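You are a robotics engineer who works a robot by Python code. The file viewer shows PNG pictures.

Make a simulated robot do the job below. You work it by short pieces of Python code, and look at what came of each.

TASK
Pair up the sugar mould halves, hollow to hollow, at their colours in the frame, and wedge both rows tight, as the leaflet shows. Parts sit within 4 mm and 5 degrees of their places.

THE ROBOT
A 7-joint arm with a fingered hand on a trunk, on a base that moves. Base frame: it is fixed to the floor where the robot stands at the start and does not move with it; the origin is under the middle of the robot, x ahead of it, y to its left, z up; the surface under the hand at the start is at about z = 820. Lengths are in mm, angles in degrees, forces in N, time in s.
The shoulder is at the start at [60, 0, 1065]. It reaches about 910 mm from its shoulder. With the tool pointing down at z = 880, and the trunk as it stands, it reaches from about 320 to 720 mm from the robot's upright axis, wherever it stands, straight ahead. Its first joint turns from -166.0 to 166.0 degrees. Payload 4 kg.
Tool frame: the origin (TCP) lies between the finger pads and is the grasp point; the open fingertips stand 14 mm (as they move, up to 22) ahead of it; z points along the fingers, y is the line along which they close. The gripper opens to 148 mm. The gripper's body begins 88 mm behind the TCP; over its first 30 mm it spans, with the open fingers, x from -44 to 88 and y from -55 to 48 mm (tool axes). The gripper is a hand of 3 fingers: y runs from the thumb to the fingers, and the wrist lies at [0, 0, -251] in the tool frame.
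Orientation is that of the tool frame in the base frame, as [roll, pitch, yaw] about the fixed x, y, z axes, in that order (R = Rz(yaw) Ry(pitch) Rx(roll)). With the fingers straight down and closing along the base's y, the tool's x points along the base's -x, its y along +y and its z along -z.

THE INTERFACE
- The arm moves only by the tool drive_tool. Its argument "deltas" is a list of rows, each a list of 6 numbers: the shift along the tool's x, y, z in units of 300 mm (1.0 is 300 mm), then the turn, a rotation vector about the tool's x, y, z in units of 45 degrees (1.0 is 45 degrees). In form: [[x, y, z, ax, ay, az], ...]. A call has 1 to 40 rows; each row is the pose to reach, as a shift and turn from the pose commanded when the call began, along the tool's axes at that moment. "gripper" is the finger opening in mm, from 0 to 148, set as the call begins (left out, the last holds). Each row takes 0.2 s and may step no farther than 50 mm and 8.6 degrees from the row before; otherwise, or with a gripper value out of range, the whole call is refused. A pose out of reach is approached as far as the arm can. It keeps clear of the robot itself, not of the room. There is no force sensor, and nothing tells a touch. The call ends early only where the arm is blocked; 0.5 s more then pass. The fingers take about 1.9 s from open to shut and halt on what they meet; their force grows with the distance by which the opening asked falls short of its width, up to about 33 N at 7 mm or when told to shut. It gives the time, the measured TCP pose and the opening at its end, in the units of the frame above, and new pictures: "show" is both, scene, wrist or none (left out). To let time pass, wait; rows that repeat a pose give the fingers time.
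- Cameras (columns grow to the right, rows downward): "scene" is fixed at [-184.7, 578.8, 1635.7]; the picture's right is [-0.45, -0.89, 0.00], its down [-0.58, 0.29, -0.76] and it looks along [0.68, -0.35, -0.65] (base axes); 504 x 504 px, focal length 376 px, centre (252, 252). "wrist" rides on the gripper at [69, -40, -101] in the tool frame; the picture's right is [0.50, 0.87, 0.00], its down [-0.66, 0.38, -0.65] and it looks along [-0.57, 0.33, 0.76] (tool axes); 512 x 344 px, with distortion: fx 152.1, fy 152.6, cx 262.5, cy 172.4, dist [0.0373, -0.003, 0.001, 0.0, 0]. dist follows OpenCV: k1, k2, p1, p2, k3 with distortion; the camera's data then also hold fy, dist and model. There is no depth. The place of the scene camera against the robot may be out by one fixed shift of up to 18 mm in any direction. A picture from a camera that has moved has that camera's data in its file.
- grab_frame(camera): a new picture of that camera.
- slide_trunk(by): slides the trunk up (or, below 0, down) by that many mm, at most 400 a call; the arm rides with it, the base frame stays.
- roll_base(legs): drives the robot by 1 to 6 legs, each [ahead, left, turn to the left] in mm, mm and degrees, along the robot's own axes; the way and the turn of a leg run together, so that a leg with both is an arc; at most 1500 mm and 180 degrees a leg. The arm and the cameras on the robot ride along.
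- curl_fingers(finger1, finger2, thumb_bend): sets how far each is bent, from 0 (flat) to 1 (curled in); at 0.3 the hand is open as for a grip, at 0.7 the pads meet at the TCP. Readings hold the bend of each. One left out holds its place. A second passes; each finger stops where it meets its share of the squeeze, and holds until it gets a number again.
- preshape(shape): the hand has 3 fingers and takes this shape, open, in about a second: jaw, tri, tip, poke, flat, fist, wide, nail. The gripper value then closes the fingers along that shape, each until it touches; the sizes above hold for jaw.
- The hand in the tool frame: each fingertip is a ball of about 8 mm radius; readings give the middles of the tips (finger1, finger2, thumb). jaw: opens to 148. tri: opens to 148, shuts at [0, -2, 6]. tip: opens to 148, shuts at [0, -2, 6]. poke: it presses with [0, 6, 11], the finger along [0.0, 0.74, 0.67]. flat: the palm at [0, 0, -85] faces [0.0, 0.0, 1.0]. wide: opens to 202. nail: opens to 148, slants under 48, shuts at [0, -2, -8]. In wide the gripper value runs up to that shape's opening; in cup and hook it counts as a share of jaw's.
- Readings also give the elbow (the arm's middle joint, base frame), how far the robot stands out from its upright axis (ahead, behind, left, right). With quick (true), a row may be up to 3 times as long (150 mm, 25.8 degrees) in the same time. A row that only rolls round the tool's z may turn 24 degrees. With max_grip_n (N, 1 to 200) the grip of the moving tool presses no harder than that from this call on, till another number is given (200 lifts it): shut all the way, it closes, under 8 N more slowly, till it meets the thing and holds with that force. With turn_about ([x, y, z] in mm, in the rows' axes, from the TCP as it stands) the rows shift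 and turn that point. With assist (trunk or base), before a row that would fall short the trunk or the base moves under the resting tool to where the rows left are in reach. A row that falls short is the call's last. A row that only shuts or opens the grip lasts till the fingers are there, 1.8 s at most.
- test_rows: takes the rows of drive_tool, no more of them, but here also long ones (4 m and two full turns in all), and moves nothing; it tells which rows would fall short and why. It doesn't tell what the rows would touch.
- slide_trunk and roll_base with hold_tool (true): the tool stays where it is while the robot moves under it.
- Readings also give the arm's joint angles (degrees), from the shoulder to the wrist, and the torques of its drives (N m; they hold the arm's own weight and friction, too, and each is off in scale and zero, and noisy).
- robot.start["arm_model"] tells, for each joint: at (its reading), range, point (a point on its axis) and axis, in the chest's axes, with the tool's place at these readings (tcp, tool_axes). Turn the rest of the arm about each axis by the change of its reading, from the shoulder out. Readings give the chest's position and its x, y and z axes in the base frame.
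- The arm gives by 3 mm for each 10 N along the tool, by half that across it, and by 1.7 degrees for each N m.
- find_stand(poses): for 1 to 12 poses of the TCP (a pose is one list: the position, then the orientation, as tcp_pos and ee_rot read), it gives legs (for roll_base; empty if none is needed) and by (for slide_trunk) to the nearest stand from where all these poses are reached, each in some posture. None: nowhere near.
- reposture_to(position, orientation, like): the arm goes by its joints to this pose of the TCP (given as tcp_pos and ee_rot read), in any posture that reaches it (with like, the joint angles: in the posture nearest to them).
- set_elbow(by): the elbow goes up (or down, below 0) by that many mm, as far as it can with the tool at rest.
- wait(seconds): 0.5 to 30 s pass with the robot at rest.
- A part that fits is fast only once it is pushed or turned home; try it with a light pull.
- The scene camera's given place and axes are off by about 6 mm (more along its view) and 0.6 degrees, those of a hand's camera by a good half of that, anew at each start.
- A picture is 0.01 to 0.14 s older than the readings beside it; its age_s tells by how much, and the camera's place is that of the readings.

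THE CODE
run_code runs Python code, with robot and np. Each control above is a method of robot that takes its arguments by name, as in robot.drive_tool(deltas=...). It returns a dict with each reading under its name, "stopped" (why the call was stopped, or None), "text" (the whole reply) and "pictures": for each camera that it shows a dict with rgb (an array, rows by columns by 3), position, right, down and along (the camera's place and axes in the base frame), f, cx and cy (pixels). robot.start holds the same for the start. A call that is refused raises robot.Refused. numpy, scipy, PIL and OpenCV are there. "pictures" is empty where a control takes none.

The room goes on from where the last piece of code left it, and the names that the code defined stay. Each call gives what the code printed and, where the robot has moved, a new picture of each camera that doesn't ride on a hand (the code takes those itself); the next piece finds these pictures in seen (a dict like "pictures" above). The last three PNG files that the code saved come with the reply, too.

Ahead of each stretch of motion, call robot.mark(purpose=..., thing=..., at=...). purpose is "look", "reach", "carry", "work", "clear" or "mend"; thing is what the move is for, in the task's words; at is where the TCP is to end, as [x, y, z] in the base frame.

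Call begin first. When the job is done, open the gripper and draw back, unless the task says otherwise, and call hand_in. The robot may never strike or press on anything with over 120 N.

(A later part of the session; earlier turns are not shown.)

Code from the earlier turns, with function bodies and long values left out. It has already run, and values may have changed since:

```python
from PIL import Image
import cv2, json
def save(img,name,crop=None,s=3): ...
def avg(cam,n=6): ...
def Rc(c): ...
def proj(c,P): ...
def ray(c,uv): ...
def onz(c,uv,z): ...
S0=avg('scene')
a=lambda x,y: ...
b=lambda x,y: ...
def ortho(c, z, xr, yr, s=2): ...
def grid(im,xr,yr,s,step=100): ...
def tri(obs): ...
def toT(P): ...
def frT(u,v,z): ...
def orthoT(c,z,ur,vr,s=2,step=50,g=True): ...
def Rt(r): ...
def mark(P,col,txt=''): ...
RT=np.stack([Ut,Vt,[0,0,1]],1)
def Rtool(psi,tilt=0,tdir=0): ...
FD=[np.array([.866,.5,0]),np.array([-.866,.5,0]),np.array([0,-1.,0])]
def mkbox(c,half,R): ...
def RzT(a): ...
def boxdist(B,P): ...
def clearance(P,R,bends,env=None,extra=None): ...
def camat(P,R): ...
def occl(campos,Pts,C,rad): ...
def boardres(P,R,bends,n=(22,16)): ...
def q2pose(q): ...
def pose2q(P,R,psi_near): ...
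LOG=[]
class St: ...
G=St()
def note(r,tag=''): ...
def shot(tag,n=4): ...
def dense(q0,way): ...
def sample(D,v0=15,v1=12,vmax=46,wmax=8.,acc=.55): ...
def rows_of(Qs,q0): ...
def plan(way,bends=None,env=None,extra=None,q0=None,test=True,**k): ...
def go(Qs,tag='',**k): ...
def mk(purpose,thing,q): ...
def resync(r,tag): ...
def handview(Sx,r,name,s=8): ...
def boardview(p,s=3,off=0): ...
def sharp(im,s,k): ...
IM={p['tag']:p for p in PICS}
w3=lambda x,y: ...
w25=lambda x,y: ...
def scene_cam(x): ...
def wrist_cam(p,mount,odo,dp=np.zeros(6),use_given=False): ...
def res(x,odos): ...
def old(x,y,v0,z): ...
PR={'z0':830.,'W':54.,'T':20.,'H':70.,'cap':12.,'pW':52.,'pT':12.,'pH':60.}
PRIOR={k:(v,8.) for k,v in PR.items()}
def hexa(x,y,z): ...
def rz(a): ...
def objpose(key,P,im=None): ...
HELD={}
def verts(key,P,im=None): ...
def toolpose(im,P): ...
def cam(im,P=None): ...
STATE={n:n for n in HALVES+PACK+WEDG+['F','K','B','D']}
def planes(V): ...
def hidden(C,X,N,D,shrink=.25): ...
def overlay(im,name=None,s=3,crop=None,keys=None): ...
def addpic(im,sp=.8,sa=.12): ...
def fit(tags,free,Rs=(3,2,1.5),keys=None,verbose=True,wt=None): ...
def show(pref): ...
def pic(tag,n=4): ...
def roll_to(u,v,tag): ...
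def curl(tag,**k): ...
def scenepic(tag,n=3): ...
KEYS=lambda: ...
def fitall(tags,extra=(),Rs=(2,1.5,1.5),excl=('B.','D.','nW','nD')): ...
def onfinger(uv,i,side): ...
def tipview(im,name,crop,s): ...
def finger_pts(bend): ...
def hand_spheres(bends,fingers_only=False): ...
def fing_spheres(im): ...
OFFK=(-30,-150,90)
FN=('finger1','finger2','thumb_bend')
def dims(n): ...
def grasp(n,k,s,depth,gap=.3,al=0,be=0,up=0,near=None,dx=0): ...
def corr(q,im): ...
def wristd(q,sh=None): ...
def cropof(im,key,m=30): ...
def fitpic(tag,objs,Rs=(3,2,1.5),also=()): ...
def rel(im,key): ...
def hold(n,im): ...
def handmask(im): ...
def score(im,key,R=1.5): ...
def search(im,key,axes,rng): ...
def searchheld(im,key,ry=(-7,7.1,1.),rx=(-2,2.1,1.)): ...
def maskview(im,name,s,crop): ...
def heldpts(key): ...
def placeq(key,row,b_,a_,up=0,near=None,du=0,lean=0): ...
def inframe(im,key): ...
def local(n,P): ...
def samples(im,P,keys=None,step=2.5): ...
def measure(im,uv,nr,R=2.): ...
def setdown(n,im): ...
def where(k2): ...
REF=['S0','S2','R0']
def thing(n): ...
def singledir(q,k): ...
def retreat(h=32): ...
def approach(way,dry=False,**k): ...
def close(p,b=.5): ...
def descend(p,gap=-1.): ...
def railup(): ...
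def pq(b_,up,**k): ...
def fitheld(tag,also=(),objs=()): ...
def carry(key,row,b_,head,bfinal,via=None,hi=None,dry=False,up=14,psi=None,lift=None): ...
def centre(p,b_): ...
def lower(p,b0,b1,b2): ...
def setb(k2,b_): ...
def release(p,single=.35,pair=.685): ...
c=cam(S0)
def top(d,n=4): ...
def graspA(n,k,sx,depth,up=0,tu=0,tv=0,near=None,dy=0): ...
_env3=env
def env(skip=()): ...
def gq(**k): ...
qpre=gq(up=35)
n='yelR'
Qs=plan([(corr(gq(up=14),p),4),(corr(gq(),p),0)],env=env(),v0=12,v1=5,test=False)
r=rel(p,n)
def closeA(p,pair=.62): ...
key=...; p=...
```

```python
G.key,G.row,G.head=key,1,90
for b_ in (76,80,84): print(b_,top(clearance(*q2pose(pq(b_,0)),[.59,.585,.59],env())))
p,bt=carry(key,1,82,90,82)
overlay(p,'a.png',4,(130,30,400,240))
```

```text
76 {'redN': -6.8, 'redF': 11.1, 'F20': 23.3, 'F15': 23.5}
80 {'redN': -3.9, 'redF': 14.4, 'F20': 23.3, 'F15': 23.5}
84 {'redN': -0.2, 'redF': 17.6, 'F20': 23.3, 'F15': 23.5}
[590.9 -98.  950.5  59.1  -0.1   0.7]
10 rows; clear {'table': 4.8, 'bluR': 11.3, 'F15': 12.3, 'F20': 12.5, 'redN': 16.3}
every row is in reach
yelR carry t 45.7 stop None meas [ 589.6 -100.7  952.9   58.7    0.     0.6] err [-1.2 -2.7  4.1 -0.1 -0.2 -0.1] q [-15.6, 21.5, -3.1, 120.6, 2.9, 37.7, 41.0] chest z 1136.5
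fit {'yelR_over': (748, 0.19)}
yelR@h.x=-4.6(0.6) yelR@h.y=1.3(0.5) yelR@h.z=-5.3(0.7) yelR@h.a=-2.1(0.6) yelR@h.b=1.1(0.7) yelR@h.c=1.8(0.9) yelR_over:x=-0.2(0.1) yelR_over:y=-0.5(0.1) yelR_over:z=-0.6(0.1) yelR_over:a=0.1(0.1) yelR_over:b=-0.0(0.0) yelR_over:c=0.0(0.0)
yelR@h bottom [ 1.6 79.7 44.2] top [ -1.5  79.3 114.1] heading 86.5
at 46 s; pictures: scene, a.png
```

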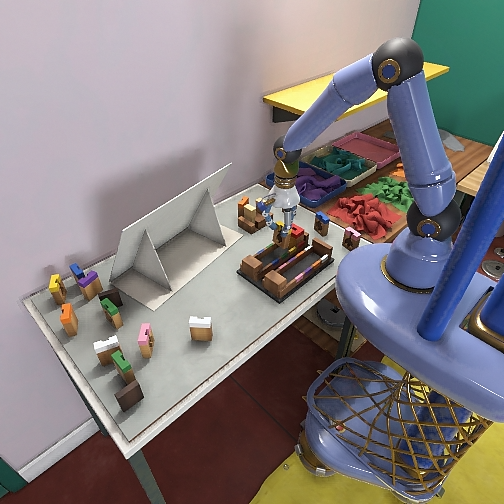

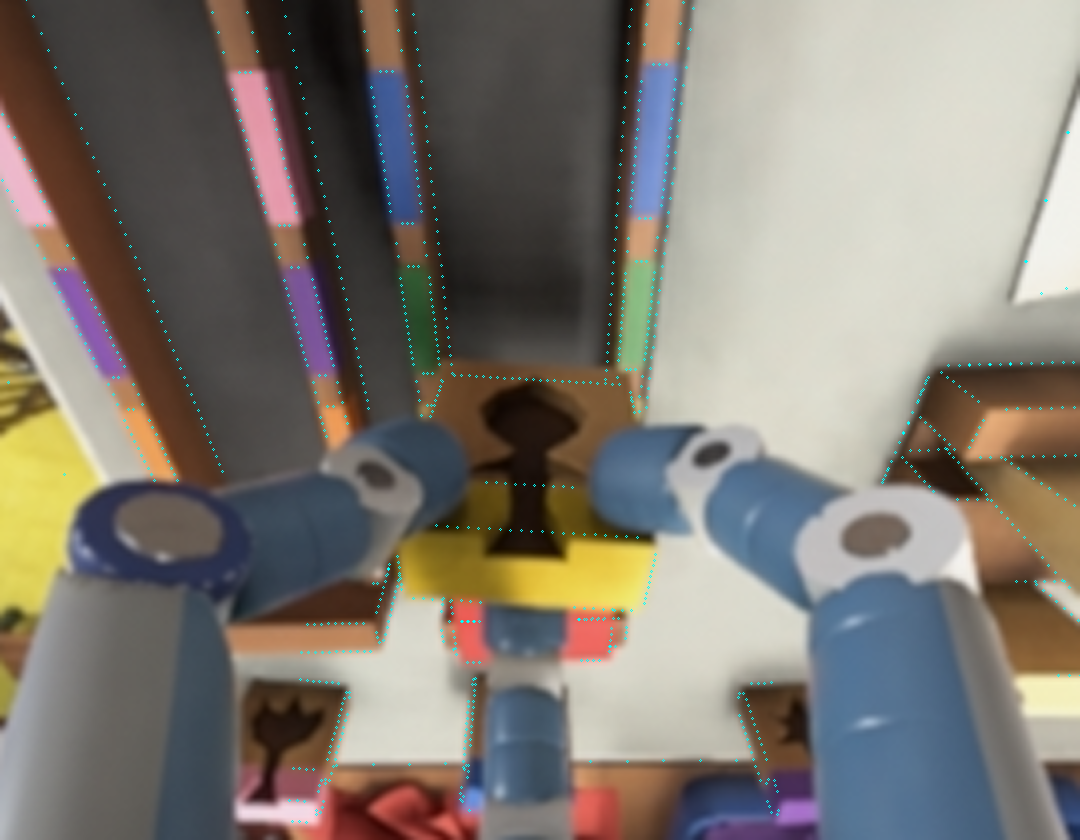

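```python
print(G.r['bend'],G.r['fingertips'],G.r['opening'])
def searchrot(im,key,r1=(-8,8.1,1.),r2=(-4,4.1,1.),r3=(0,.1,1)):
    ax=lambda v:{key+'.'+k:x for k,x in zip('abc',v)}
    search(im,key,[ax(HELD[key][:,1]),ax(HELD[key][:,0]),ax(HELD[key][:,2])],[np.arange(*r1),np.arange(*r2),np.arange(*r3)])
for c_ in 'xyzabc': PRIOR[key+'.'+c_]=(PR[key+'.'+c_],4)
searchrot(p,key); fitpic('yelR_over',[key],Rs=(2.5,1.5,1.2)); inframe(p,key); print(rel(p,key))
I=overlay(p,None,9,(215,105,315,195)); J=cv2.resize(np.clip(p['rgb'],0,255).astype(np.uint8)[105:195,215:315],None,fx=9,fy=9,interpolation=cv2.INTER_CUBIC)
Image.fromarray(np.hstack([I,J])).save('a.png')
```

```text
[0.62, 0.61, 0.62] [[18.3, 12.9, 4.9], [-19.2, 9.4, 11.7], [0.0, -23.0, 5.8]] 25.3
search 0.36 (np.float64(0.0), np.float64(0.0), np.float64(0.0))
fit {'yelR_over': (759, 0.2)}
yelR@h.x=-6.2(0.5) yelR@h.y=2.3(0.4) yelR@h.z=-4.3(0.7) yelR@h.a=-0.2(0.6) yelR@h.b=4.1(0.7) yelR@h.c=2.4(0.8) yelR_over:x=-0.2(0.1) yelR_over:y=-0.5(0.1) yelR_over:z=-0.6(0.1) yelR_over:a=0.1(0.1) yelR_over:b=-0.0(0.0) yelR_over:c=0.0(0.0)
yelR@h bottom [ 1.6 82.1 43.2] top [ -1.6  77.4 113. ] heading 85.8
[[ 16.4 -20.2 -11. ]
 [-15.7   0.2 -15.1]
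 [ 16.5  20.1 -10.3]]
at 46 s; pictures: a.png
```

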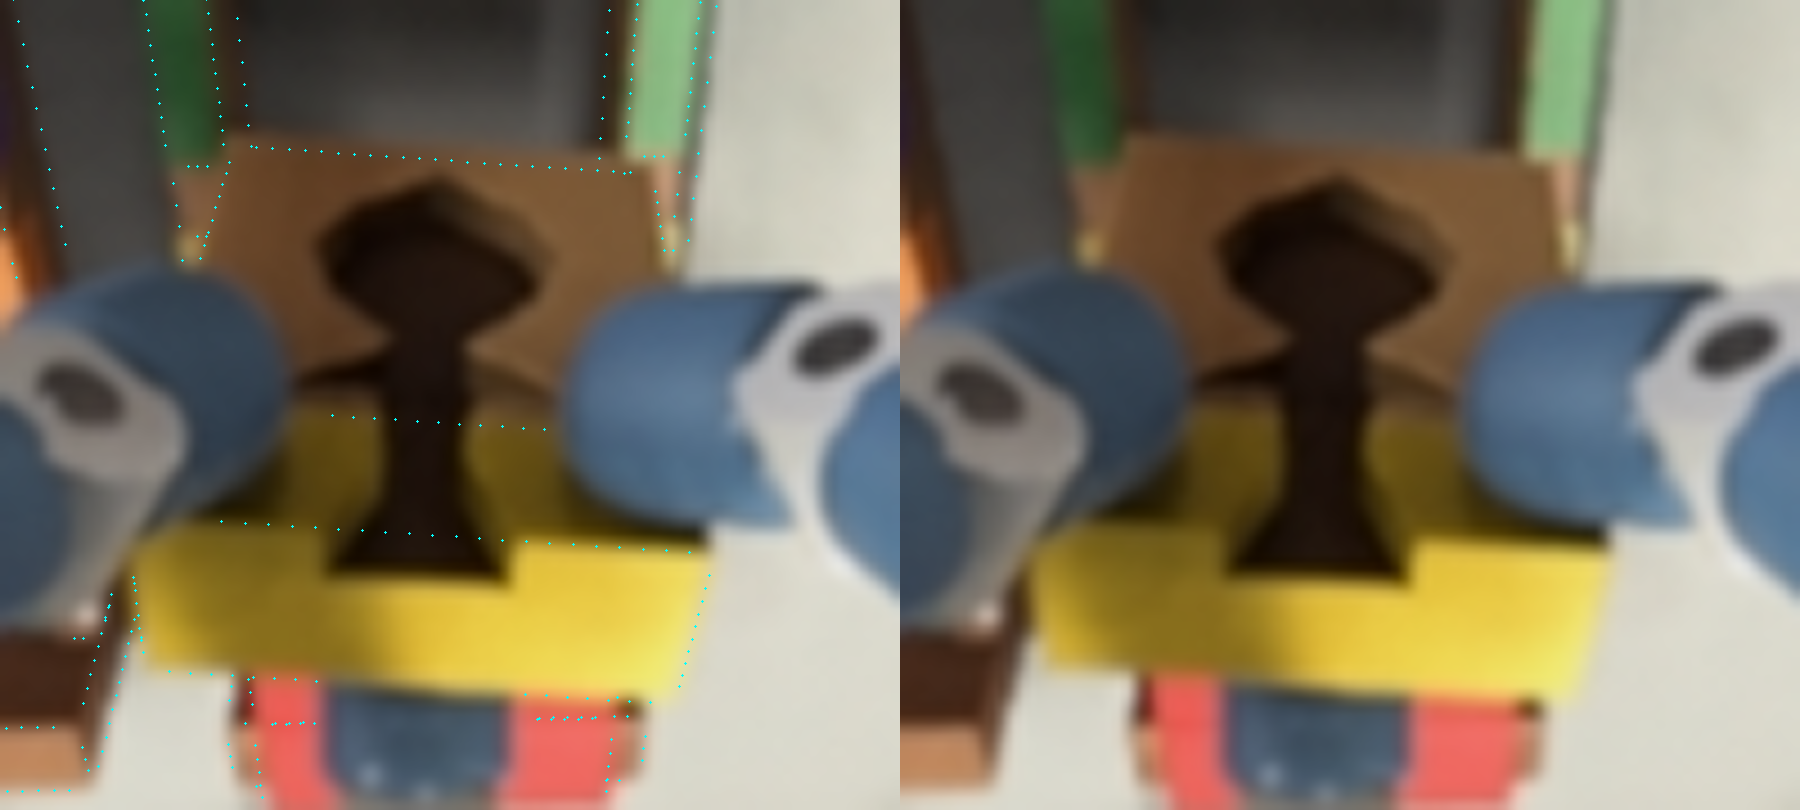

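```python
for c_ in 'xyzabc': PRIOR[key+'.'+c_]=(PR[key+'.'+c_],6)
for k_,x_ in zip('abc',HELD[key][:,1]*-2): PR[key+'.'+k_]+=x_
fitpic('yelR_over',[key],Rs=(3,3,2.5,2,1.5,1.2)); inframe(p,key); print(rel(p,key),score(p,key))
overlay(p,'a.png',9,(215,105,315,195))
print(pq(88,0),top(clearance(*q2pose(pq(88,0)),[.59,.585,.59],env())))
```

```text
fit {'yelR_over': (777, 0.18)}
yelR@h.x=-6.1(0.4) yelR@h.y=2.2(0.4) yelR@h.z=-4.6(0.6) yelR@h.a=1.0(0.4) yelR@h.b=5.2(0.4) yelR@h.c=2.4(0.6) yelR_over:x=-0.2(0.1) yelR_over:y=-0.5(0.1) yelR_over:z=-0.6(0.1) yelR_over:a=0.1(0.1) yelR_over:b=-0.0(0.0) yelR_over:c=0.0(0.0)
yelR@h bottom [ 1.1 84.2 43.7] top [ -1.5  77.6 113.3] heading 85.9
[[ 15.9 -20.3 -11.5]
 [-16.3   0.1 -15. ]
 [ 16.   20.  -11.2]] 0.5843897014381155
[591.  -90.8 908.4  62.9  -1.8  -4.9] {'redN': 6.9, 'F20': 21.0, 'F15': 22.7, 'redF': 26.1}
at 46 s; pictures: a.png
```

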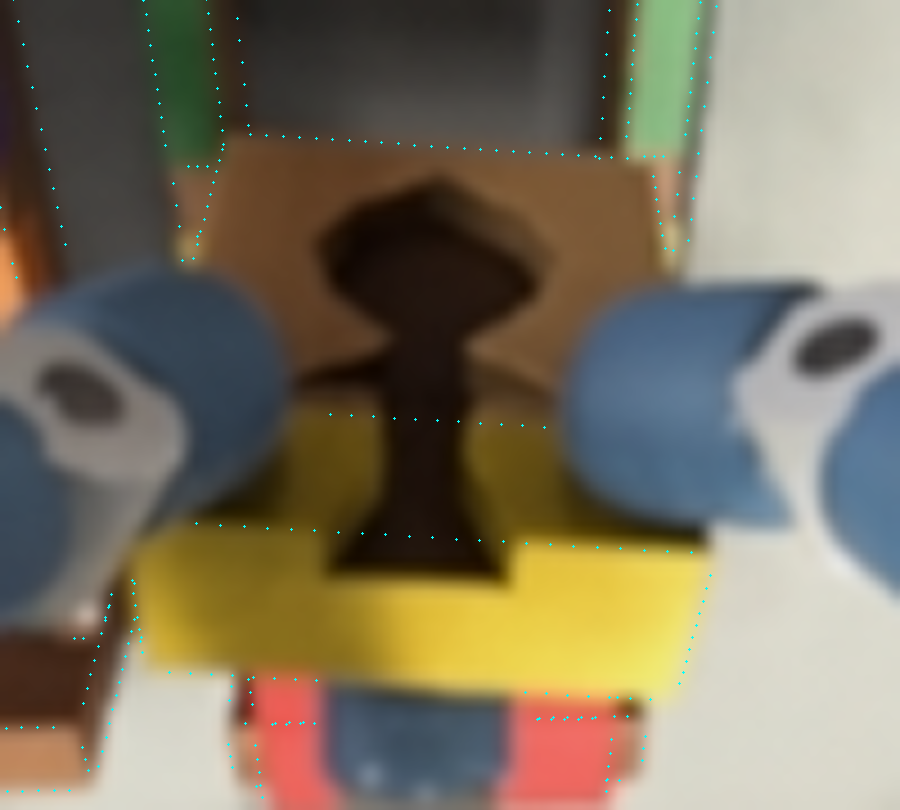

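```python
for c_ in 'xyzabc': PRIOR[key+'.'+c_]=(PR[key+'.'+c_],2)
def centre(p,b_,h=2):
    n=G.key.split('@')[0]; q1=corr(pq(b_,railup()+8),p); q2=corr(pq(b_,railup()+h),p)
    go(np.array([G.q+(q1-G.q)*.5,q1,q2]),n+' centre'); p=pic(n+'_over2'); fitpic(n+'_over2',[G.key],Rs=(3,2.5,1.5,1.2)); print('score',round(score(p,G.key),2)); return p,inframe(p,G.key)
p,bt=centre(p,86,3)
overlay(p,'a.png',7,(205,85,325,205))
```

```text
yelR centre t 46.6 stop None meas [592.  -90.4 939.3  62.9  -1.3  -4.9] err [ 0.3 -0.4  3.5  0.   0.3 -0. ] q [-21.6, 25.4, -4.8, 117.6, -3.6, 39.7, 46.4] chest z 1136.4
fit {'yelR_over2': (755, 0.18)}
yelR@h.x=-6.2(0.4) yelR@h.y=2.3(0.3) yelR@h.z=-4.4(0.5) yelR@h.a=0.9(0.4) yelR@h.b=5.6(0.4) yelR@h.c=2.3(0.6) yelR_over2:x=-0.4(0.1) yelR_over2:y=-1.0(0.1) yelR_over2:z=-0.7(0.1) yelR_over2:a=-0.0(0.1) yelR_over2:b=0.0(0.0) yelR_over2:c=-0.0(0.0)
score 0.59
yelR@h bottom [ 2.  88.2 30.1] top [  1.1  87.8 100.1] heading 90.1
at 47 s; pictures: scene, a.png
```

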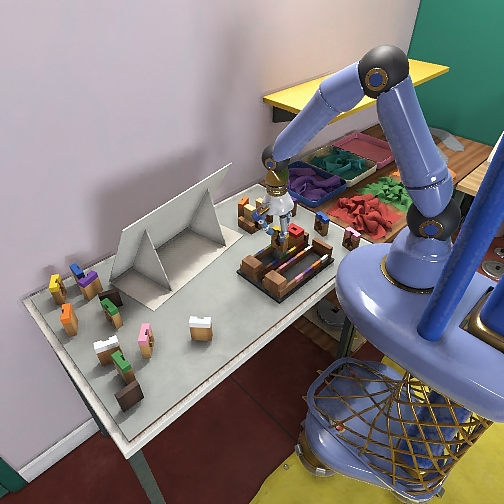

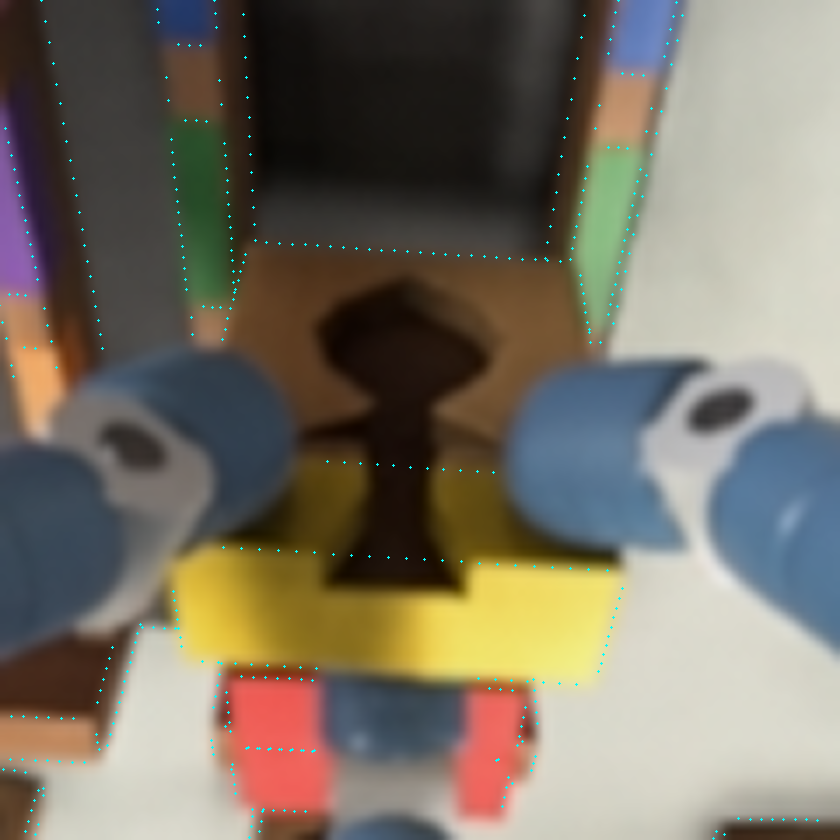

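```python
def nudge(p,b_,h=1.8,i=3):
    n=G.key.split('@')[0]; go(np.array([corr(pq(b_,railup()+h),p)]),n+' nudge'); t=n+'_over%d'%i; p=pic(t); fitpic(t,[G.key],Rs=(2.5,1.5,1.2)); return p,inframe(p,G.key)
p,bt=nudge(p,87)
if abs(bt[0])<1.2:
    r_=railup(); go(np.array([corr(pq(87,u_),p) for u_ in (r_+.5,r_-4,r_-12,7,2,0,-.5)]),'lower'); p,bt=fitheld('yelR_down'); print(G.r['joint torques'])
overlay(p,'a.png',7,(205,85,325,205))
```

```text
yelR nudge t 47.1 stop None meas [591.1 -91.5 937.5  62.9  -2.3  -5.2] err [ 0.6 -0.7  2.1  0.1 -0.  -0. ] q [-21.5, 26.2, -4.7, 116.7, -3.5, 41.0, 46.3] chest z 1136.4
fit {'yelR_over3': (766, 0.19)}
yelR@h.x=-6.1(0.4) yelR@h.y=2.3(0.3) yelR@h.z=-4.5(0.5) yelR@h.a=0.9(0.4) yelR@h.b=5.6(0.4) yelR@h.c=2.3(0.6) yelR_over3:x=-0.0(0.1) yelR_over3:y=0.3(0.1) yelR_over3:z=-0.2(0.1) yelR_over3:a=-0.0(0.1) yelR_over3:b=-0.0(0.0) yelR_over3:c=0.0(0.0)
yelR@h bottom [ 0.7 87.9 28.9] top [ 1.  87.9 98.9] heading 90.2
lower t 48.8 stop None meas [588.8 -91.9 910.1  63.   -2.2  -5.3] err [-0.7 -0.2  4.1  0.3 -0.2 -0.1] q [-21.5, 29.7, -4.7, 117.7, -3.4, 36.4, 46.5] chest z 1136.5
fit {'yelR_down': (768, 0.19)}
yelR@h.x=-6.4(0.4) yelR@h.y=2.5(0.4) yelR@h.z=-4.5(0.6) yelR@h.a=0.9(0.9) yelR@h.b=5.6(0.6) yelR@h.c=2.7(1.0) yelR_down:x=0.3(0.1) yelR_down:y=-0.2(0.1) yelR_down:z=-1.6(0.1) yelR_down:a=-0.0(0.1) yelR_down:b=0.0(0.0) yelR_down:c=-0.1(0.0)
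yelR@h bottom [-1.3 86.5  0.1] top [-1.  86.5 70.1] heading 89.8
[0.0, -12.71, 0.1, -3.78, -0.01, 0.32, 0.09]
at 49 s; pictures: scene, a.png
```

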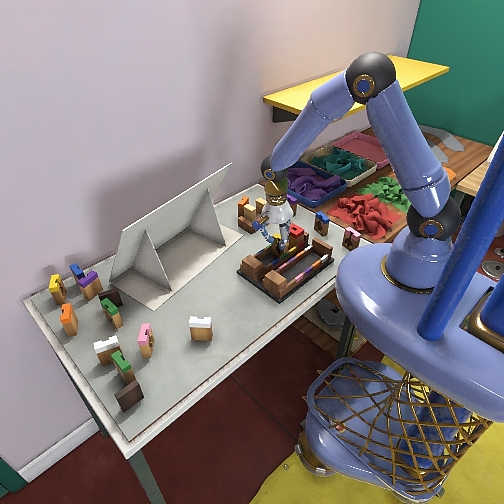

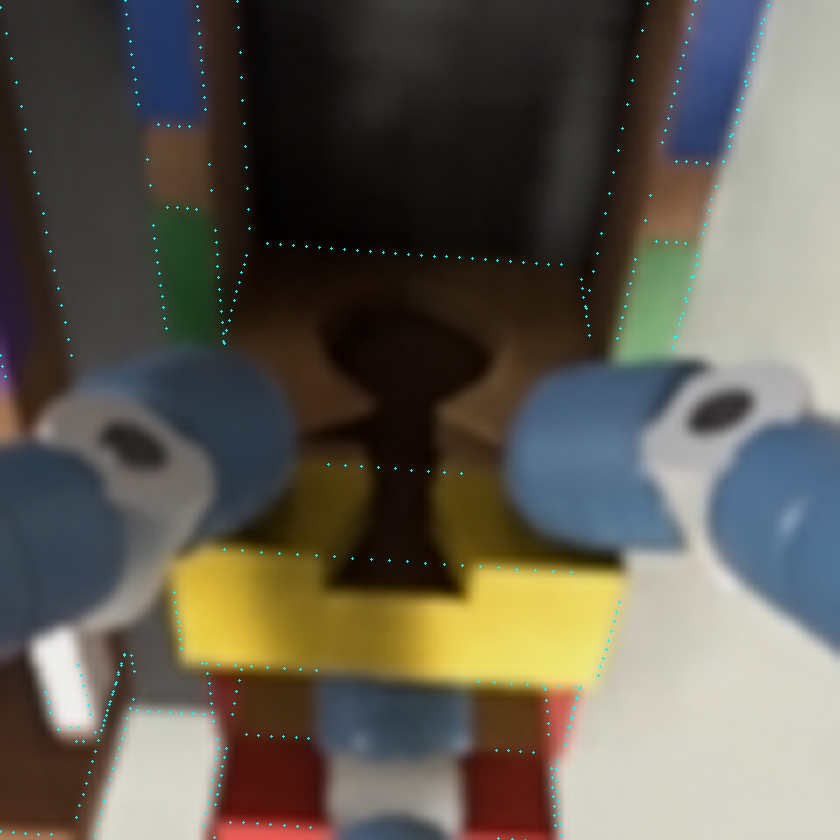

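```python
p=release(p,single=.585,pair=.585)
Qs=plan([(G.q+[0,0,45,0,0,0],20),(np.array([615,-75,1005,20,0,0.]),0)],env=env(),v0=8)
go(Qs,'retreat')
mk('reach',thing('yelL'),[882,495,895])
curl('shape',finger1=.36,finger2=.685,thumb_bend=.685)
p=pic('preL')
roll_to(153,335,'rollL')
p=pic('L1'); fitpic('L1',[]); overlay(p,'a.png',3)
```

```text
open t 50.0 stop None meas [588.7 -92.  909.8  63.   -2.4  -5.2] err [-0.8 -0.3  3.8  0.3 -0.3  0. ] q [-21.5, 29.8, -4.7, 117.7, -3.4, 36.3, 46.5] chest z 1136.4
  bend [0.58, 0.56, 0.58] tips [[26.4, 15.6, 5.9], [-29.3, 17.2, 7.7], [-0.2, -30.4, 5.8]] open 37.7
fit {'yelR_rel': (760, 0.18)}
{'redF': [0.4, 10.1, 90.0], 'redN': [0.5, 29.9, -89.6], 'yelR': [-0.7, 86.6, 89.7]} [[22.2, -25.6, -13.9], [-28.1, -1.9, -10.1], [19.4, 27.4, -11.4]]
8 rows; clear {'yelR': 2.0, 'redN': 2.9, 'redF': 21.9, 'F20': 23.2, 'F15': 25.2}
every row is in reach
retreat t 52.0 stop None meas [ 614.1  -75.6 1006.9   19.9    0.    -0.3] err [-0.9 -0.6  1.9 -0.1  0.  -0.3] q [-26.5, 20.0, -12.4, 111.0, 5.3, 49.6, 80.7] chest z 1136.4
shape t 53.3 stop None meas [ 614.2  -75.5 1006.7   20.3   -0.    -0.2] err [-0.8 -0.5  1.7  0.3 -0.  -0.2] q [-26.5, 20.0, -12.3, 111.0, 5.3, 49.6, 80.6] chest z 1136.4
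  bend [0.41, 0.66, 0.68] tips [[54.1, 30.9, 7.3], [-13.7, 8.0, 6.8], [-0.9, -10.4, 6.6]] open 53.5
rollL t 57.1 stop None meas [ 611.6  454.7 1007.3   20.7    0.    -0.3] err [0. 0. 0. 0. 0. 0.] q [-26.5, 20.1, -12.3, 110.9, 5.3, 49.6, 80.6] chest z 1135.3
base [148.3 338.1] 16.6
chest [ 152.6  341.  1135.3]
fit {'L1': (485, 0.22)}
L1:x=-0.1(0.2) L1:y=-0.6(0.1) L1:z=-0.2(0.2) L1:a=0.1(0.0) L1:b=0.0(0.1) L1:c=-0.0(0.0)
at 57 s; pictures: scene, a.png
```

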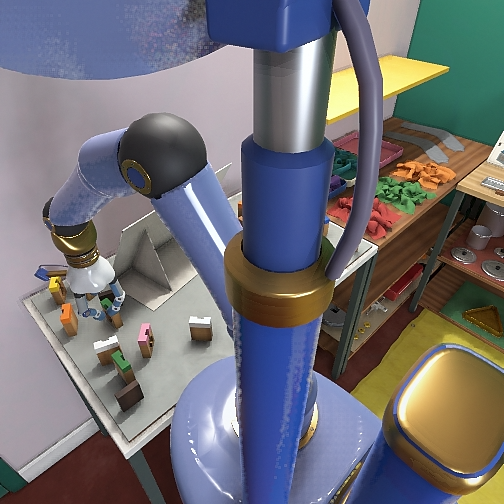

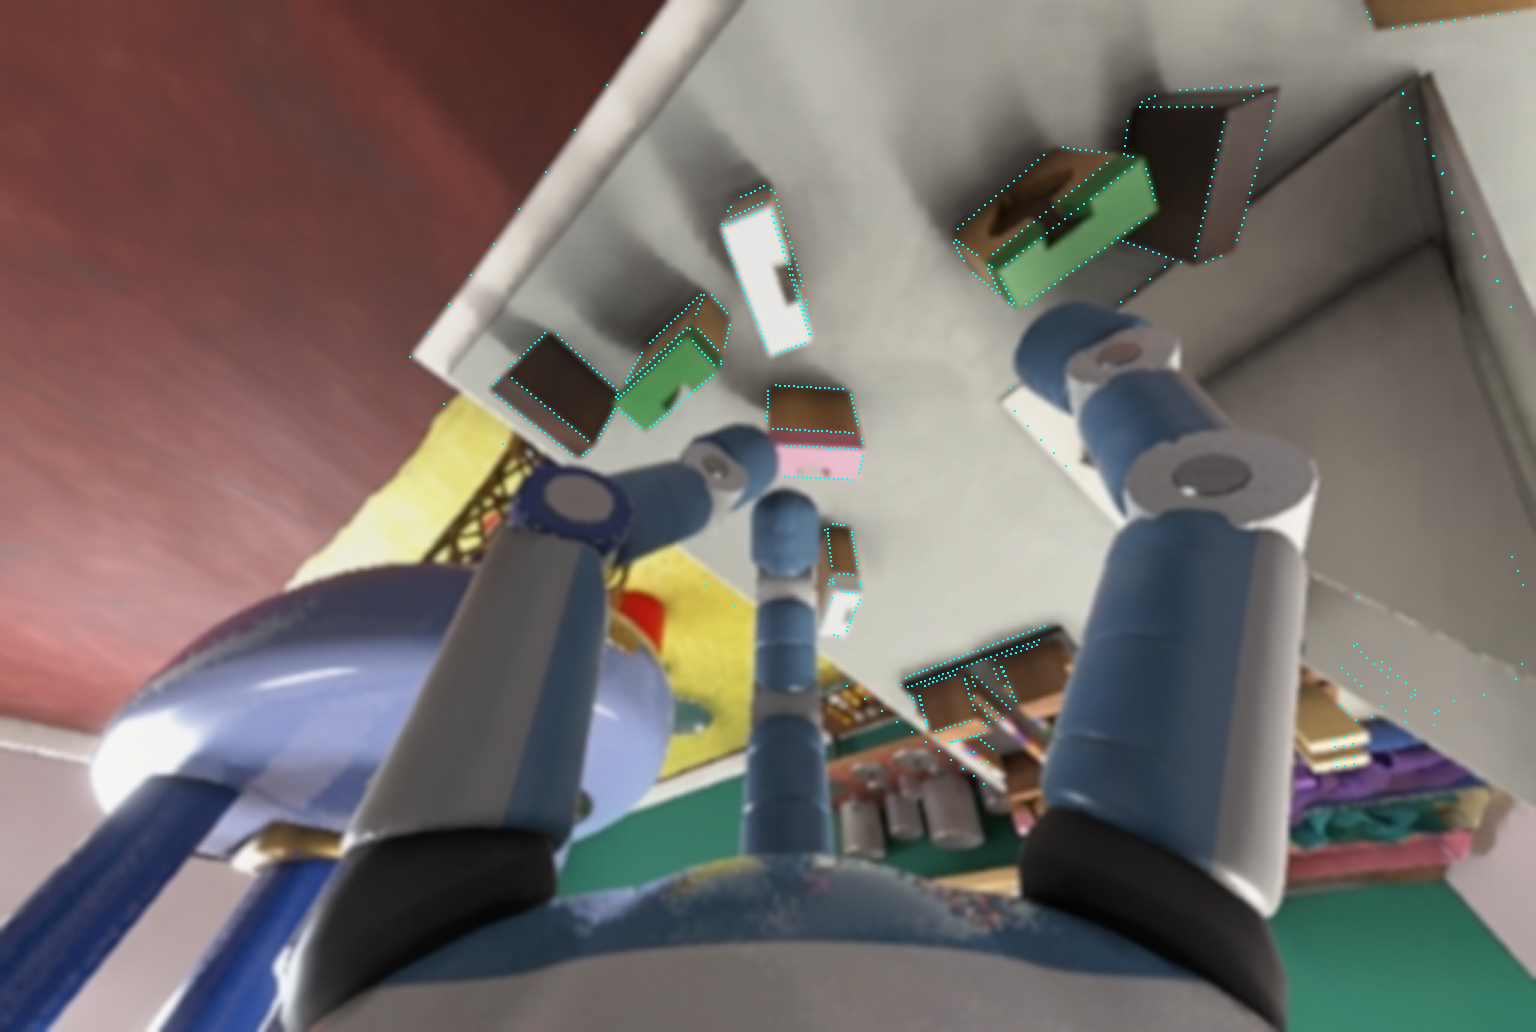

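```python
print(G.r['bend'],G.r['fingertips'])
fit(['L1','S0','standL'],['L1:'+c for c in 'xyzabc']+[n+'.'+c for n in ('grnF','grnN','whiL','pnkL','pakN','pakF','whiN') for c in 'uva'],Rs=(2,1.5,1.2),keys=set(STATE.values())-{'B','D'})
REF=['S0','L1','standL']
def opt(n,k,s,depth,al,be,bends,skip=(),gap=0.5):
    q=grasp(n,k,s,depth,gap=gap,al=al,be=be,near=90); print(n,k,s,depth,al,be,q.round(),wristd(q),top(clearance(*q2pose(q),bends,env([n,*skip])),3))
b0=[.36,.685,.685]
for al,be in ((6,-3),(7,-4),(8,-2)): opt('yelL',0,1,14,al,be,b0)
for d in (7,9): opt('grnF',0,-1,d,0,0,[.37,.685,.685]); opt('grnF',0,-1,d+4,5,0,[.37,.685,.685]); opt('grnF',2,-1,d,0,0,[.685,.685,.37]); opt('grnF',2,1,d,0,0,[.685,.685,.37])
for d in (9,): opt('grnN',0,1,d,0,0,[.37,.685,.685]); opt('grnN',0,1,d+4,5,0,[.37,.685,.685]); opt('grnN',2,-1,d,0,0,[.685,.685,.37])
for tu in (10,12,14):
  for d in (9,11):
    q=graspA('bluL',1,-1,d,tu=tu,near=180); print(q.round(),wristd(q),top(clearance(*q2pose(q),[.578]*3,env(['yelL']))))
for be in (-14,-18): opt('bluR',0,1,10,0,be,b0); opt('bluR',0,-1,10,0,be,b0); opt('bluR',2,-1,10,0,be,[.685,.685,.36])
```

```text
[0.36, 0.68, 0.68] [[61.0, 34.9, 6.1], [-9.9, 4.2, 5.8], [-0.9, -10.4, 6.6]]
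fit {'L1': (476, 0.17), 'S0': (1133, 0.14), 'standL': (446, 0.17)}
yelL 0 1 14 6 -3 [881. 495. 894.  -0.   7.  -0.] 658.3 {'bluL': 25.1, 'wall': 27.7, 'oraL': 37.6}
yelL 0 1 14 7 -4 [881. 495. 894.  -0.   8.  -0.] 652.0 {'bluL': 24.9, 'wall': 30.6, 'oraL': 36.5}
yelL 0 1 14 8 -2 [881. 495. 894.  -0.   8.  -2.] 655.1 {'bluL': 25.6, 'wall': 30.3, 'oraL': 36.4}
grnF 0 -1 7 0 0 [692. 413. 901.  32.   0.   0.] 485.2 {'pakF': 5.1, 'board': 43.9, 'whiL': 47.4}
grnF 0 -1 11 5 0 [692. 413. 897.  32.   5.   0.] 462.8 {'pakF': 7.5, 'whiL': 41.9, 'board': 50.4}
grnF 2 -1 7 0 0 [692. 413. 901. -88.   0.   0.] 485.2 {'board': 5.0, 'pakF': 5.1, 'whiL': 47.4}
grnF 2 1 7 0 0 [753. 415. 901.  92.   0.   0.] 545.7 {'pakF': 3.3, 'board': 28.9, 'oraL': 42.9}
grnF 0 -1 9 0 0 [692. 413. 899.  32.   0.   0.] 485.2 {'pakF': 3.9, 'board': 43.8, 'whiL': 46.5}
grnF 0 -1 13 5 0 [692. 413. 895.  32.   5.   0.] 462.8 {'pakF': 6.2, 'whiL': 40.9, 'table': 48.9}
grnF 2 -1 9 0 0 [692. 413. 899. -88.   0.   0.] 485.2 {'pakF': 3.9, 'board': 5.8, 'whiL': 46.5}
grnF 2 1 9 0 0 [753. 415. 899.  92.   0.   0.] 545.6 {'pakF': 2.1, 'board': 29.0, 'oraL': 41.7}
grnN 0 1 9 0 0 [524. 475. 899.  30.   0.   0.] 339.6 {'whiL': 1.9, 'pakN': 12.6, 'pnkL': 49.9}
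grnN 0 1 13 5 0 [524. 475. 895.  30.   5.  -0.] 319.0 {'whiL': 2.6, 'pakN': 10.9, 'table': 48.9}
grnN 2 -1 9 0 0 [585. 475. 899.  90.   0.   0.] 396.0 {'whiL': -0.9, 'pakN': 9.4, 'pnkL': 33.1}
[911. 408. 899. 238.  10.  -0.] 658.6 {'purL': -9.9, 'bluL': 3.4, 'wall': 29.5, 'board': 39.5}
[911. 408. 897. 238.  10.  -0.] 658.5 {'purL': -9.9, 'bluL': 3.4, 'wall': 29.5, 'board': 38.7}
[911. 408. 899. 238.  12.   0.] 649.8 {'purL': -10.1, 'bluL': 3.4, 'wall': 31.5, 'board': 37.9}
[911. 408. 897. 238.  12.   0.] 649.8 {'purL': -10.1, 'bluL': 3.4, 'wall': 31.5, 'board': 37.2}
[911. 408. 899. 238.  14.   0.] 641.1 {'purL': -10.3, 'bluL': 3.4, 'wall': 33.6, 'board': 36.4}
[911. 408. 897. 238.  14.   0.] 641.0 {'purL': -11.3, 'bluL': 3.4, 'wall': 33.6, 'board': 35.7}
bluR 0 1 10 0 -14 [ 610. -308.  898.  195.   -4.  -14.] 720.5 {'pnkR': 42.6, 'table': 49.7, 'purR': 64.8}
bluR 0 -1 10 0 -14 [ 552. -292.  898.   15.   -4.  -14.] 675.0 {'pnkR': 42.6, 'F1': 44.9, 'F13': 45.3}
bluR 2 -1 10 0 -14 [ 552. -292.  898.  255.   -4.  -14.] 675.0 {'pnkR': 42.6, 'F1': 44.9, 'F13': 45.3}
bluR 0 1 10 0 -18 [ 610. -308.  898.  195.   -5.  -17.] 709.5 {'pnkR': 42.8, 'table': 49.1, 'purR': 64.3}
bluR 0 -1 10 0 -18 [ 552. -292.  898.   15.   -5.  -17.] 663.3 {'F1': 41.1, 'F13': 41.3, 'pnkR': 43.3}
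bluR 2 -1 10 0 -18 [ 552. -292.  898.  255.   -5.  -17.] 663.3 {'F1': 41.1, 'F13': 41.3, 'pnkR': 43.3}
at 57 s; pictures: none, as the robot has not moved
```

```python
def descend(p,gap=-1.,g0=1.5,dz=1.5):
    n=G.job['n']
    Qs=plan([(corr(gq(gap=g0,up=9+dz),p),6),(corr(gq(gap=gap,up=dz),p),0)],env=env(),v0=12,v1=5,test=False)
    go(Qs,n+' down'); p=pic(n+'_at'); fitpic(n+'_at',[n],also=[n+'_pre']+REF); r=rel(p,n); print(r.round(1).tolist())
    k=G.job['k']; pr=np.delete(r,k,0).mean(0); G.ok=abs(pr[0])<1.7 and abs(r[k,0])<3.2 and -1<abs(pr[1])-dims(n)[1]/2-8<3.2 and abs(-pr[2]-G.job['depth'])<2.6
    print('ok',G.ok); return p,r
def note(r,tag=''):
    G.r=r; LOG.append((tag,{k:v for k,v in r.items() if k!='pictures'},G.q.copy()))
    G.m=pose2q(np.array(r['tcp_pos']),Rt(r),G.q[3])
    print(tag,'t',r['time_s'],'STOP '+str(r['stopped']) if r['stopped'] else '','meas',G.m,'err',(G.m-G.q)[:3],'q7',r['joint angles'][6])
def fitpic(tag,objs,Rs=(3,2,1.5),also=()):
    keys=set(IM[tag]['state'].values())-{'B','D'}
    fr=[tag+':'+k for k in 'xyzabc']+[n for n in PR if n.split('.')[0] in objs and '.' in n]
    fit([tag]+list(also),fr,Rs=Rs,keys=keys,verbose=False)
    print(' ',tag,np.array([PR[tag+':'+k] for k in 'xyz']),{o:([round(float(PR[n]),1) for n in fr if n.split('.')[0]==o],round(score(IM[tag],o),2)) for o in objs})
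G.job=dict(n='yelL',k=0,s=1,depth=14,al=7,be=-4)
qpre=gq(gap=1.5,up=35)
p=approach([(qpre+[-45,-5,35,3,-1,0],50),(qpre,0)])
p,r=descend(p)
if G.ok: p,key=close(p)
overlay(p,'a.png',4,(150,30,420,240))
```

```text
9 rows; clear {'yelL': 15.0, 'wall': 31.5, 'bluL': 39.7, 'oraL': 45.6, 'purL': 48.4}
every row is in reach
yelL pre t 59.5  meas [878.3 494.6 928.1  -0.6   8.1  -0.1] err [-2.  -0.9 -1.3] q7 100.5
  yelL_pre [-1.   0.4  0.4] {'yelL': ([908.2, 479.5, -120.3], 0.65)}
[[  1.7  36.   29. ]
 [ 11.5 -39.6  20.4]
 [ -7.2 -39.7  19.9]]
3 rows; clear {'yelL': -1.5, 'bluL': 25.3, 'wall': 26.8, 'purL': 36.8, 'oraL': 40.6}
yelL down t 60.6  meas [885.1 492.7 898.7  -0.6   8.1  -0.1] err [-0.  -1.6  2. ] q7 100.7
  yelL_at [-1.4  0.4 -1. ] {'yelL': ([908.3, 479.5, -120.5], 0.59)}
[[-0.1, 42.3, -1.9], [10.0, -33.2, -10.5], [-8.7, -33.3, -10.9]]
ok False
at 61 s; pictures: scene, a.png
```

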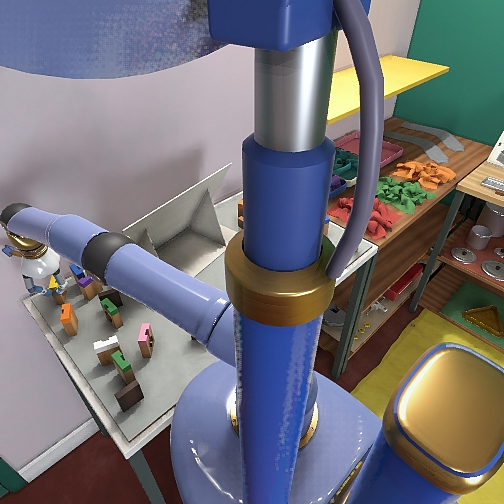

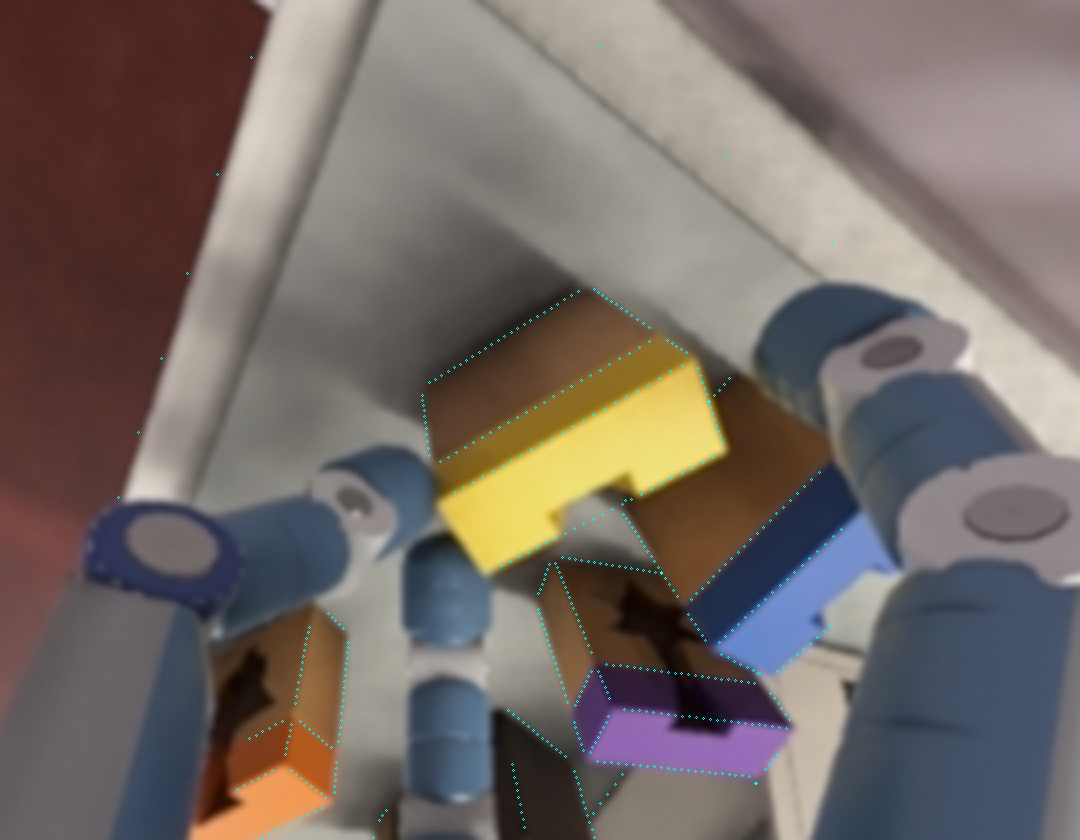

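```python
def touchup(p,gap=-.5,up=0):
    n=G.job['n']; go(np.array([corr(gq(gap=gap,up=up),p)]),n+' touch-up'); PICS_old=IM[n+'_at']; p=pic(n+'_at'); fitpic(n+'_at',[n],also=[n+'_pre']+REF); r=rel(p,n); print(r.round(1).tolist()); return p,r
p,r=touchup(p,up=-1.5)
if r[0,2]<-5: p,key=close(p)
overlay(p,'a.png',4,(150,30,420,240))
```

```text
yelL touch-up t 61.3  meas [882.2 493.4 892.1  -0.6   8.1  -0.1] err [-1.1 -1.7  0.1] q7 100.7
  yelL_at [-0.8  1.3  0.1] {'yelL': ([908.3, 479.5, -120.5], 0.59)}
[[-0.3, 39.9, -7.3], [9.8, -35.6, -16.0], [-8.9, -35.8, -16.4]]
close t 62.6  meas [882.2 493.3 892.2  -0.6   8.1  -0.1] err [-1.1 -1.8  0.2] q7 100.7
  bend [0.41, 0.7, 0.7] tips [[52.7, 30.3, 8.3], [-7.0, 4.4, 6.4], [-0.2, -7.2, 5.3]] open 49.8
search 0.49 (np.float64(-2.0), np.float64(0.0))
  yelL_held [-0.8  1.3  0.1] {'yelL@h': ([25.9, 15.0, -5.6, 1.3, -0.0, 0.5], 0.59)}
[[ -1.   32.5  -9.7]
 [  6.7 -31.8 -16.7]
 [ -6.6 -32.  -15. ]]
bottom [906.5 481.2 831.5] lean [-0.  -1.4]
at 63 s; pictures: scene, a.png
```

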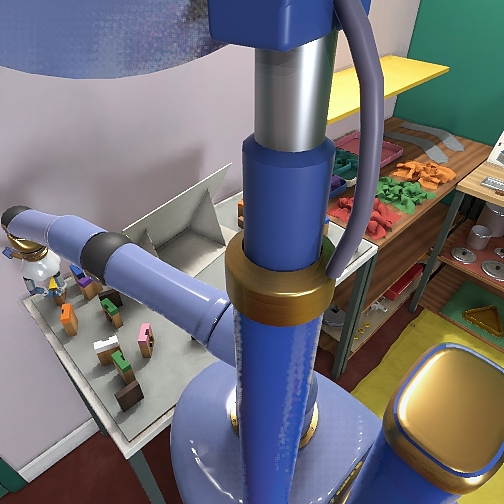

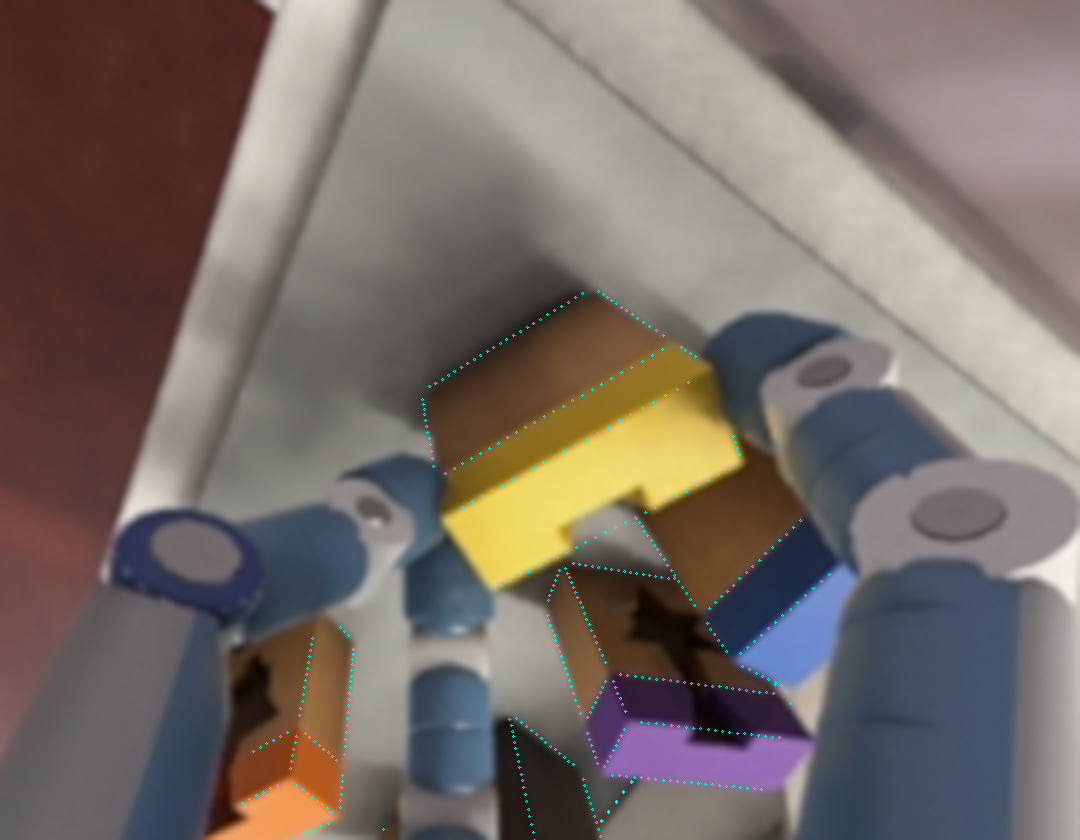

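```python
Qs=carry(key,1,121,-90,70,via=[[630,440,1000,10,8,0]],hi=1000,dry=True,lift=np.array([-12,0,0,0,0,0.]))
print([wristd(q) for q in Qs])
```

```text
[561.4 -63.6 945.9  30.5   7.6   2.9]
22 rows; clear {'table': 5.3, 'F20': 13.8, 'F15': 14.0, 'yelR': 14.6, 'gusset': 16.1}
every row is in reach
[652.4, 651.0, 649.9, 628.0, 585.0, 541.2, 497.6, 454.2, 415.1, 393.8, 386.2, 383.8, 386.9, 395.3, 408.8, 426.7, 448.6, 473.9, 502.2, 525.1, 527.1, 525.4]
at 63 s; pictures: scene
```

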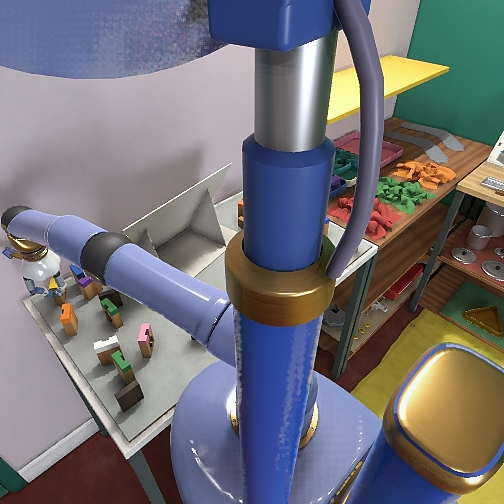

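```python
def plan(way,bends=None,env=None,extra=None,q0=None,test=True,**k):
    q0=G.q if q0 is None else q0
    Qs=sample(dense(q0,way),**k); bends=G.r['bend'] if bends is None else bends; worst={}
    for q in np.vstack([Qs,(Qs+np.vstack([q0,Qs[:-1]]))/2]):
        for n_,d_ in clearance(*q2pose(q),bends,env,extra).items(): worst[n_]=min(worst.get(n_,1e9),d_)
    G.worst=worst; print(len(Qs),'rows; clear',top(worst,5),'board',round(worst['board']),'wall',round(worst['wall']))
    if test:
        t=robot.test_rows(deltas=rows_of(Qs[:40],G.q))['text'].split('\nfingertips')[0]
        if t!='every row is in reach': print(t); raise RuntimeError('reach')
    if min(worst['board'],worst['wall'],worst['shelf'])<12: raise RuntimeError('clearance')
    return Qs
def fitheld(tag,also=(),objs=()):
    p=pic(tag); fitpic(tag,[G.key]+list(objs),Rs=(3,2.5,1.5,1.2),also=also); G.sc=score(p,G.key); return p,inframe(p,G.key)
def centre(p,b_,h=2.5):
    n=G.key.split('@')[0]; q1=corr(pq(b_,railup()+8),p); q2=corr(pq(b_,railup()+h),p)
    go(np.array([G.q+(q1-G.q)*.5,q1,q2]),n+' centre'); p,bt=fitheld(n+'_over2')
    if abs(bt[0])>1.1: p,bt=nudge(p,b_)
    return p,bt
def lower(p,b0,b1,b2,step=3.5):
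    n=G.key.split('@')[0]; r=railup()
    pts=[(b0,r+.5),(b0,r-4),(b0,r-12),((b0+b1)/2,7),(b1,2.5)]; b_=b1
    while b_-b2>1e-6:
        b_=max(b2,b_-max(2.5,min(step,.55*(b_-b2)))); pts.append((b_,1.4 if b_>b2 else .6))
    pts.append((b2,-.5))
    go(np.array([corr(pq(b_,u_),p) for b_,u_ in pts]),n+' lower'); p=pic(n+'_down'); fitpic(n+'_down',[G.key],Rs=(2,1.5,1.2)); bt=inframe(p,G.key); print(G.r['joint torques']); return p,bt
p,bt=carry(key,1,121,-90,70,via=[[620,440,1000,10,8,0]],hi=1000,lift=np.array([-12,0,0,0,0,0.]))
if G.sc>.4: p,bt=centre(p,112)
overlay(p,'a.png',4,(150,30,420,240))
```

```text
[561.4 -63.6 945.9  30.5   7.6   2.9]
22 rows; clear {'table': 5.4, 'F20': 13.8, 'F15': 14.0, 'yelR': 14.6, 'gusset': 23.2} board 54 wall 29
yelL carry t 68.0  meas [565.8 -63.7 948.5  30.1   7.8   2.8] err [ 2.9 -0.5  2.9] q7 -9.1
  yelL_over [ 0.7  0.3 -0.9] {'yelL@h': ([26.6, 14.3, -7.6, 0.9, -0.4, -0.8], 0.66)}
yelL@h bottom [  5.3 120.7  45.6] top [  5.1 121.7 115.6] heading -89.2
yelL centre t 69.1  meas [558.9 -70.7 931.2  29.5   7.8   3.5] err [1.1 1.6 0.7] q7 -10.5
  yelL_over2 [ 0.9 -0.8  0.1] {'yelL@h': ([26.6, 14.4, -7.3, 0.8, -0.5, -0.7], 0.57)}
yelL@h bottom [ -1.8 112.9  29.1] top [ -1.8 113.1  99.1] heading -89.7
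yelL nudge t 69.7  meas [559.7 -72.8 932.3  29.1   7.5   3.7] err [0.1 0.5 1.1] q7 -9.5
  yelL_over3 [ 1.1  0.1 -0.4] {'yelL@h': ([26.5, 14.4, -7.2, 0.8, -0.4, -0.8], 0.57)}
yelL@h bottom [ -0.9 111.8  29.4] top [ -0.5 111.5  99.4] heading -90.2
at 70 s; pictures: scene, a.png
```

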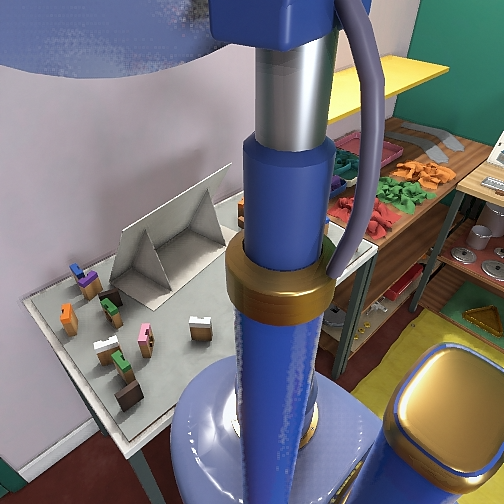

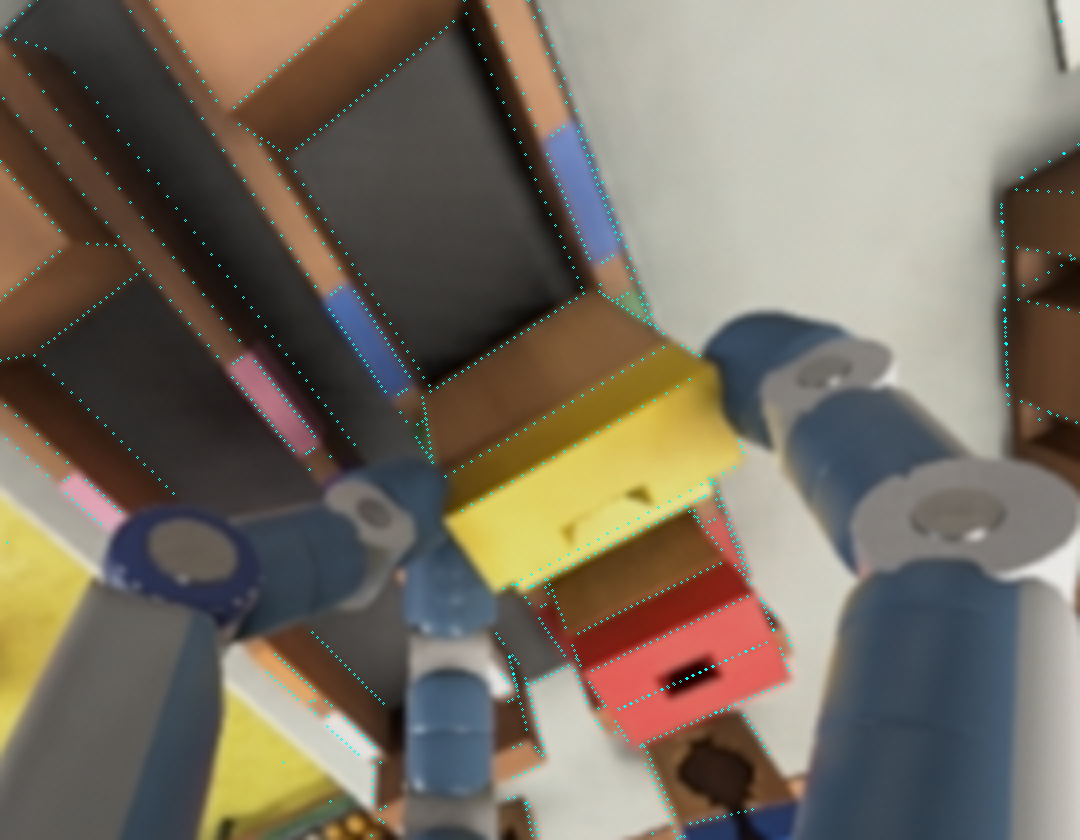

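```python
p,bt=lower(p,111.5,109,69.5,step=9)
if abs(bt[1]-70)<2.5 and bt[2]<3.5: p=release(p,single=.365)
overlay(p,'a.png',4,(150,30,420,240))
```

```text
yelL lower t 72.7  meas [ 560.6 -116.7  901.8   29.3    8.     3.3] err [ 0.3 -1.3  0.7] q7 -11.6
  yelL_down [1.4 0.9 0.4] {'yelL@h': ([26.1, 14.1, -8.5, -1.5, -1.6, -1.1], 0.82)}
yelL@h bottom [ 0.4 64.8  1.2] top [-0.1 68.5 71.1] heading -90.0
[0.25, -19.65, -1.05, -5.68, 0.27, -0.46, 0.12]
at 73 s; pictures: scene, a.png
```

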